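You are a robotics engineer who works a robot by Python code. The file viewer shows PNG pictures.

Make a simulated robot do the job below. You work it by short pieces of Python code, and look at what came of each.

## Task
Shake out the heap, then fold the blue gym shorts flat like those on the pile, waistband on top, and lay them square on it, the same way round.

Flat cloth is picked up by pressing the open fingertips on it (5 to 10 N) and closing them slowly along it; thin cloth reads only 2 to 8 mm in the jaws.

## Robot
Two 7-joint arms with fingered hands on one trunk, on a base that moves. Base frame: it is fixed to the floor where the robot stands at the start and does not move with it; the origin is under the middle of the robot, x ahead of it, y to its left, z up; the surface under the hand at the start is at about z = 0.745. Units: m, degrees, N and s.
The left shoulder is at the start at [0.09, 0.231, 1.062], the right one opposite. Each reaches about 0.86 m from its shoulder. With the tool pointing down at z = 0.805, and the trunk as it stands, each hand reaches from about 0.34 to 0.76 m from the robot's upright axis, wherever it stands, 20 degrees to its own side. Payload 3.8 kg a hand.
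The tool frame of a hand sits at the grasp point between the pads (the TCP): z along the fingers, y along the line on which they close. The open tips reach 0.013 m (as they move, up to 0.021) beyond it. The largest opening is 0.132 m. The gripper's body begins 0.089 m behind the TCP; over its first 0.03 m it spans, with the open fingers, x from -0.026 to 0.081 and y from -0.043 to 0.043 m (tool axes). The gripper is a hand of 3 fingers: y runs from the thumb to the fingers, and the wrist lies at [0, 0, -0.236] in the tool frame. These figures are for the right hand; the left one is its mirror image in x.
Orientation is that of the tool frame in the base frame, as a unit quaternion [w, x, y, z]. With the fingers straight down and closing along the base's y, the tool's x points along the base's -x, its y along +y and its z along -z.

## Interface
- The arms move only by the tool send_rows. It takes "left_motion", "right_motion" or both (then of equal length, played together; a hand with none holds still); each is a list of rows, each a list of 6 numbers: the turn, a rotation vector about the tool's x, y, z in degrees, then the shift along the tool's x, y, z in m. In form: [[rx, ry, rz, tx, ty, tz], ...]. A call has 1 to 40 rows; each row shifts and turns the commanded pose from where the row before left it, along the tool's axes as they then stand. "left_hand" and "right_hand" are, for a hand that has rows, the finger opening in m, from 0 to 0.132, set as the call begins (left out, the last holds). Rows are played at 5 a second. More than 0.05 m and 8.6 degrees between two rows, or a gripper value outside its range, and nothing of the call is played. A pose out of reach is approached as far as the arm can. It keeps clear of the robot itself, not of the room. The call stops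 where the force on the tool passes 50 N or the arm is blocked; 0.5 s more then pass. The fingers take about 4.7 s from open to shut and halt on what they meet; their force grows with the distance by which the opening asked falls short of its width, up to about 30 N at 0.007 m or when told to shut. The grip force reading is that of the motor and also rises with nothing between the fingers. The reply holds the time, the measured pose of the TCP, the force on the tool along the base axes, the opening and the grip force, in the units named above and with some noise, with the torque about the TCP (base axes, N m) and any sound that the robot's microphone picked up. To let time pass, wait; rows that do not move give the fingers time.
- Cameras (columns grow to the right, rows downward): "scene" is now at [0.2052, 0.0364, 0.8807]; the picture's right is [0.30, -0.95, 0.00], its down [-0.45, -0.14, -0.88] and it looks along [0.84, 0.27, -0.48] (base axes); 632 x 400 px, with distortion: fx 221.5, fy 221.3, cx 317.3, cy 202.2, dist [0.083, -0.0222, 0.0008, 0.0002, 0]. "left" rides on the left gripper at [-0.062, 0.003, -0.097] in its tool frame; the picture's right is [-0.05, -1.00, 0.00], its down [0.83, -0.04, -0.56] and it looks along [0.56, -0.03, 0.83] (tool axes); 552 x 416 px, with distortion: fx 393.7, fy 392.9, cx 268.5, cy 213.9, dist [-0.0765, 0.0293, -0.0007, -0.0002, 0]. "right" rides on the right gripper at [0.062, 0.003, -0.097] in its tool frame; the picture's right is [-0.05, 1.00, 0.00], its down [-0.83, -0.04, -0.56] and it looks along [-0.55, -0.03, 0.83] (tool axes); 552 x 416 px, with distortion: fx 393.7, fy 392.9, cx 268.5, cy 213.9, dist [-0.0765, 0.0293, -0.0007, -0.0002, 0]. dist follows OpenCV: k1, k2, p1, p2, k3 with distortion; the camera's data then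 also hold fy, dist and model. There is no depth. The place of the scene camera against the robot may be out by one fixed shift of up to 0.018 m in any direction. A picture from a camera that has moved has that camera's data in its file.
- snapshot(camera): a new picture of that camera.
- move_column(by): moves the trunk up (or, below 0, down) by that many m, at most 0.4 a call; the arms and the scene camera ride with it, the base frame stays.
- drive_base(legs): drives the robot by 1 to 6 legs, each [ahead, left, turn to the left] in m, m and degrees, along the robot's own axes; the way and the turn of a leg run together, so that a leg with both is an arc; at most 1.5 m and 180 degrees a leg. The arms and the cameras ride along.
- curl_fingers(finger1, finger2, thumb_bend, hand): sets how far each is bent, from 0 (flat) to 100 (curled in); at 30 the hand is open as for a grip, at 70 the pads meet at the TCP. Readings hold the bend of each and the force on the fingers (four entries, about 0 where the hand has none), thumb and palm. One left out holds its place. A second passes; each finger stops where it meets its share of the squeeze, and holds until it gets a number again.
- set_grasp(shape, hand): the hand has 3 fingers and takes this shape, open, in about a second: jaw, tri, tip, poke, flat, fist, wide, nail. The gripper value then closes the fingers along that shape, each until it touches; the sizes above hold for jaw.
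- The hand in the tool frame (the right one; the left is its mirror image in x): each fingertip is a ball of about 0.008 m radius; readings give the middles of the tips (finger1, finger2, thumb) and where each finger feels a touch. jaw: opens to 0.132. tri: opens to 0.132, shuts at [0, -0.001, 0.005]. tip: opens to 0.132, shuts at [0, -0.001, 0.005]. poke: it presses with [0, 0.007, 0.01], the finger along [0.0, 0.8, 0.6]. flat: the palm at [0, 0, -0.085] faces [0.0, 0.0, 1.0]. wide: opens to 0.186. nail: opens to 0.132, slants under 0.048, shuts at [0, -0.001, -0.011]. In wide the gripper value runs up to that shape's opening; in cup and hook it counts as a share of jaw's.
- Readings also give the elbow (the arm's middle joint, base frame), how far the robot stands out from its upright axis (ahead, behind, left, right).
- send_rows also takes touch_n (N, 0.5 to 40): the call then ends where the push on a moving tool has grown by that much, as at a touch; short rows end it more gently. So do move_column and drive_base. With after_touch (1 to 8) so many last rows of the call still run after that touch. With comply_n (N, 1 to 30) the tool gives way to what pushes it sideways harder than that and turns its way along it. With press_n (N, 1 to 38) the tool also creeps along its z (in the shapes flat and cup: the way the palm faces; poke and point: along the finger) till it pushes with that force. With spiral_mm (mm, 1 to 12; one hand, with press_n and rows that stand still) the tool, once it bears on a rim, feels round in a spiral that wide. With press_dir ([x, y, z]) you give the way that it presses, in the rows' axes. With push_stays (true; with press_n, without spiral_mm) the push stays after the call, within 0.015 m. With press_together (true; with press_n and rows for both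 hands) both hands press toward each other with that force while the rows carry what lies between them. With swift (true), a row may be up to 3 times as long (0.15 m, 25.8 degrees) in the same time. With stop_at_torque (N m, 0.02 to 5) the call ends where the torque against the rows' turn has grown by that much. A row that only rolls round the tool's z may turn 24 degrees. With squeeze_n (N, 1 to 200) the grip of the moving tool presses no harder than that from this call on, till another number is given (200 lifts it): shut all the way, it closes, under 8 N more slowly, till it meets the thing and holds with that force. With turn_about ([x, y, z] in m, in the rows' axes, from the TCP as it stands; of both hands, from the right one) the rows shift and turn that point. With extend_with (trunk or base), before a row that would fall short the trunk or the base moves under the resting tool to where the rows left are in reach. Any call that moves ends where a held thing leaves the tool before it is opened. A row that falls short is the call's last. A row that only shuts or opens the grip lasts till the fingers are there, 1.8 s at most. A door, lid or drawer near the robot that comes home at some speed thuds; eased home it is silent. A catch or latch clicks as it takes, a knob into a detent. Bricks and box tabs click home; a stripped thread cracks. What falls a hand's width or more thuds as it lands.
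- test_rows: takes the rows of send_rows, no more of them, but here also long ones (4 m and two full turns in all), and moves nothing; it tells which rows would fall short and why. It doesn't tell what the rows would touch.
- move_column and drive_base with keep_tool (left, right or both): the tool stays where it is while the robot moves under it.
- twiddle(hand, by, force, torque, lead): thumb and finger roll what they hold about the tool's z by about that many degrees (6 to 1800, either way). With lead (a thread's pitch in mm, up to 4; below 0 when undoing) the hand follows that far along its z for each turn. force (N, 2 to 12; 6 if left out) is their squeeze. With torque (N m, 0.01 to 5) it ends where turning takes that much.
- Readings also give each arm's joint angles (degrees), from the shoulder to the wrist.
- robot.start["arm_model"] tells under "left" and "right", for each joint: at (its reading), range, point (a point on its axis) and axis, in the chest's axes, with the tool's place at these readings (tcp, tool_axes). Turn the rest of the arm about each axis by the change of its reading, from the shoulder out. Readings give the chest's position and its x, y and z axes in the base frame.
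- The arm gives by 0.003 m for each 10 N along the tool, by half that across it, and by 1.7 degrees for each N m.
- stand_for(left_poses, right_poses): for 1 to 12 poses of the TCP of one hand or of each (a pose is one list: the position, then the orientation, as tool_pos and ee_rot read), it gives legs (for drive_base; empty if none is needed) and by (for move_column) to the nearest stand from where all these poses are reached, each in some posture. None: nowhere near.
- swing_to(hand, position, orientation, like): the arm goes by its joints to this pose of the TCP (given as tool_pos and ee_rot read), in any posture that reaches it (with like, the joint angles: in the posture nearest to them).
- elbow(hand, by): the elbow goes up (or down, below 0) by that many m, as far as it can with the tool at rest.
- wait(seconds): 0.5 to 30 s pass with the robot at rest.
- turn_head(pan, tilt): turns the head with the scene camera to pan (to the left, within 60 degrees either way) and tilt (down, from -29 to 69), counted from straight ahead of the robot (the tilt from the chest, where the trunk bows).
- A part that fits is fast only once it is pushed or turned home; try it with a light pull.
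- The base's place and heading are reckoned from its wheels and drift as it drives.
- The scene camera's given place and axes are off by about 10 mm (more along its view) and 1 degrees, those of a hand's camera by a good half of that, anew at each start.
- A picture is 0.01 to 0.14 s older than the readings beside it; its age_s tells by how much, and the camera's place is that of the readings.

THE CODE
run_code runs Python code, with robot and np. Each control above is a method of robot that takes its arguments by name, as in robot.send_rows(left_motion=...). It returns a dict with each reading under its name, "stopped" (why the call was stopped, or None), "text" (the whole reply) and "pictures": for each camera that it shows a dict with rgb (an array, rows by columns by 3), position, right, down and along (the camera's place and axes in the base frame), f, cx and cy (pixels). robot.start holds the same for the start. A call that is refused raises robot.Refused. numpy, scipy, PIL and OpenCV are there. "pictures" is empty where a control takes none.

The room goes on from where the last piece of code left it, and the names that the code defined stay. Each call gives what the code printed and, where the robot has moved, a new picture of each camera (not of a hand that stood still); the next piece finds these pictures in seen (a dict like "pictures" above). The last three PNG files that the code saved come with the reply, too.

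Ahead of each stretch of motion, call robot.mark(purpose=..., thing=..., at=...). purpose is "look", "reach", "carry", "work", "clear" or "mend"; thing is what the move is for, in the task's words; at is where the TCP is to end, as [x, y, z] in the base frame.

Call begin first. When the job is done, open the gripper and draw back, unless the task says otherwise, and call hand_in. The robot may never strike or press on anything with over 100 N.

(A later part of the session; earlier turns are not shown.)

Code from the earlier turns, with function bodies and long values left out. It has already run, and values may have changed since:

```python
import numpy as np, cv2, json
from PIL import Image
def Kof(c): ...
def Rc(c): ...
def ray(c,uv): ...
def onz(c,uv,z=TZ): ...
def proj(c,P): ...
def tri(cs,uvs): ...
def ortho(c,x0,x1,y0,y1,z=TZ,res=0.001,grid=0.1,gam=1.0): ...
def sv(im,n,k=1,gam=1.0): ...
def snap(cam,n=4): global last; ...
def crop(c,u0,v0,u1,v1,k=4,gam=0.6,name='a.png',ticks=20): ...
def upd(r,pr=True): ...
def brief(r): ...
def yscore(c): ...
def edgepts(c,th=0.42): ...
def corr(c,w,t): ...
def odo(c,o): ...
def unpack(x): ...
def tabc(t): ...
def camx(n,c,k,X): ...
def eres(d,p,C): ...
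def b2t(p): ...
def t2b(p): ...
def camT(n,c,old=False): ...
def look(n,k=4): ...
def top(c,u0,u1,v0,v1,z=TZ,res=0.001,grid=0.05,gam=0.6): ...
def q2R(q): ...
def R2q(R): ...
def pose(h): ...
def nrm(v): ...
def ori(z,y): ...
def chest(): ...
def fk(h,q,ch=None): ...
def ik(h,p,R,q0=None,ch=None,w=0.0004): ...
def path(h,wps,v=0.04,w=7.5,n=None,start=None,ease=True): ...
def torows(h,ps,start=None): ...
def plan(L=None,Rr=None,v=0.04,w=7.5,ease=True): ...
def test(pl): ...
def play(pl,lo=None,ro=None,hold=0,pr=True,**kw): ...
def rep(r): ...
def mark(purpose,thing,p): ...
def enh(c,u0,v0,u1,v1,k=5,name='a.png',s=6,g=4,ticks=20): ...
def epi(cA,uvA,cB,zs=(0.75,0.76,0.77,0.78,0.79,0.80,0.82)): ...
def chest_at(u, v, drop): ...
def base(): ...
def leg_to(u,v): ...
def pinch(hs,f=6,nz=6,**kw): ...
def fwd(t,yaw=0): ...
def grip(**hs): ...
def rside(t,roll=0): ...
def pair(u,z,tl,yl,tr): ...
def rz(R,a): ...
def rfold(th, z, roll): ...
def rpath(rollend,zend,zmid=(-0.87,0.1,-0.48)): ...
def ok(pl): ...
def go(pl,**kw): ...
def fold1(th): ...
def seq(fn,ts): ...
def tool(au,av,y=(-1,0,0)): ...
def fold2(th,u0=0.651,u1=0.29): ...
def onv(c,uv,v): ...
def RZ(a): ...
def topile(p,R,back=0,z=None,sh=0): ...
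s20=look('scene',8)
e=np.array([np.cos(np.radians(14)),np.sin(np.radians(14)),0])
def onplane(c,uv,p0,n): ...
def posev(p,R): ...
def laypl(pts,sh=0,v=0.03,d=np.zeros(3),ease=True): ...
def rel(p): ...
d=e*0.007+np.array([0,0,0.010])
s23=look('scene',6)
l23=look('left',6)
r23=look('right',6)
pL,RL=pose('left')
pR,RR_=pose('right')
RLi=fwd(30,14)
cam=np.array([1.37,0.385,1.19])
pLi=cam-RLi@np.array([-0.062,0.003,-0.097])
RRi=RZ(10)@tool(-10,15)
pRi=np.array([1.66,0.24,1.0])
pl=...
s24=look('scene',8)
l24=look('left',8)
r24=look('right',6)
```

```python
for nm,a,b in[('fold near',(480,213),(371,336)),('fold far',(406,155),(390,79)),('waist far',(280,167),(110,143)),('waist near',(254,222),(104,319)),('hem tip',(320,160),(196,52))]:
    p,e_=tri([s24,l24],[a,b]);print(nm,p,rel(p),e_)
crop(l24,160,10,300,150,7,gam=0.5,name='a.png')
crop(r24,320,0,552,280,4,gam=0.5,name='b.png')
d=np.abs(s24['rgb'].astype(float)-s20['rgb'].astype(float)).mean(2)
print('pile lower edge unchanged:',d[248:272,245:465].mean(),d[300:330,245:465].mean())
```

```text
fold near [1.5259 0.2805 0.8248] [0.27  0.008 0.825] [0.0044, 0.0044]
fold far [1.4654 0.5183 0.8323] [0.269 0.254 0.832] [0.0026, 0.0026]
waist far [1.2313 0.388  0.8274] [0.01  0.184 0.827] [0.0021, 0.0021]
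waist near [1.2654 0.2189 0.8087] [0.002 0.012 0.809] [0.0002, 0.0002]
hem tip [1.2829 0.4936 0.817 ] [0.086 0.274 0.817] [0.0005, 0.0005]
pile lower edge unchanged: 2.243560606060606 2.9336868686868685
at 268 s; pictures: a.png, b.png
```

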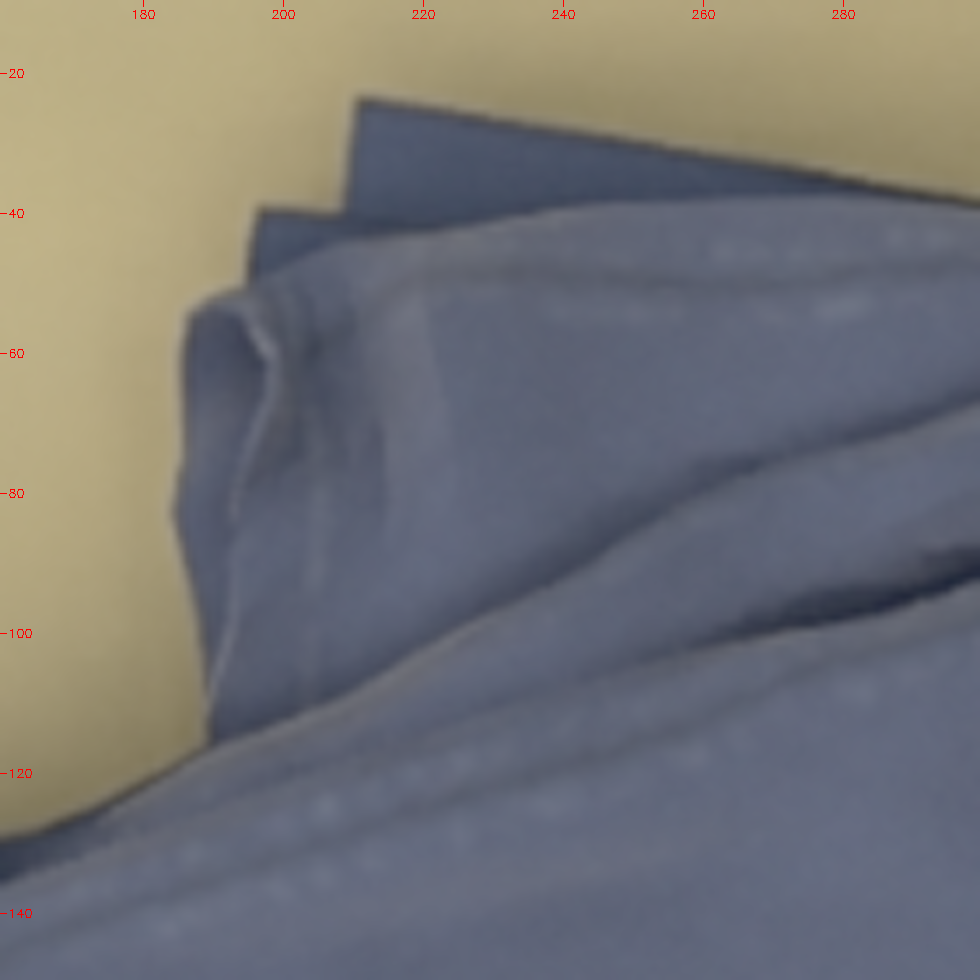

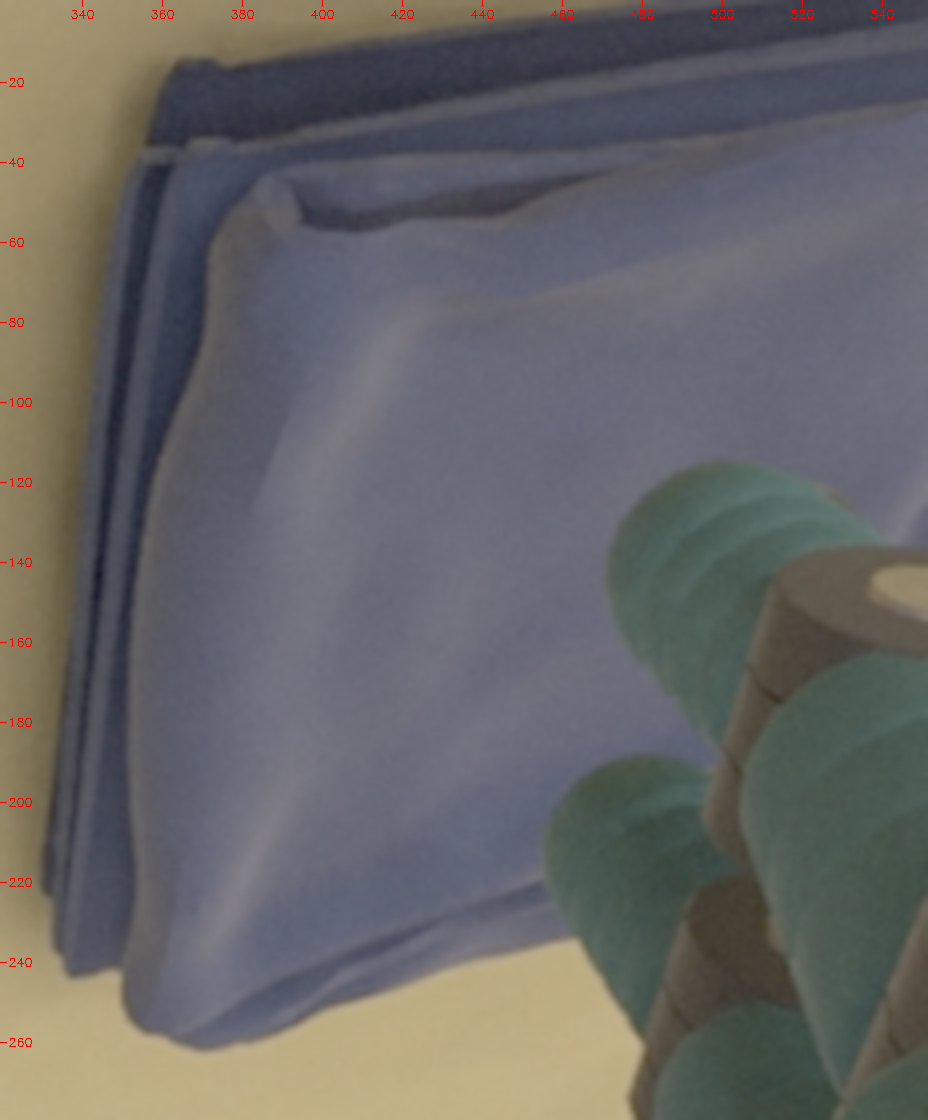

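Request:
hand_in()

```text
Handed in.
```

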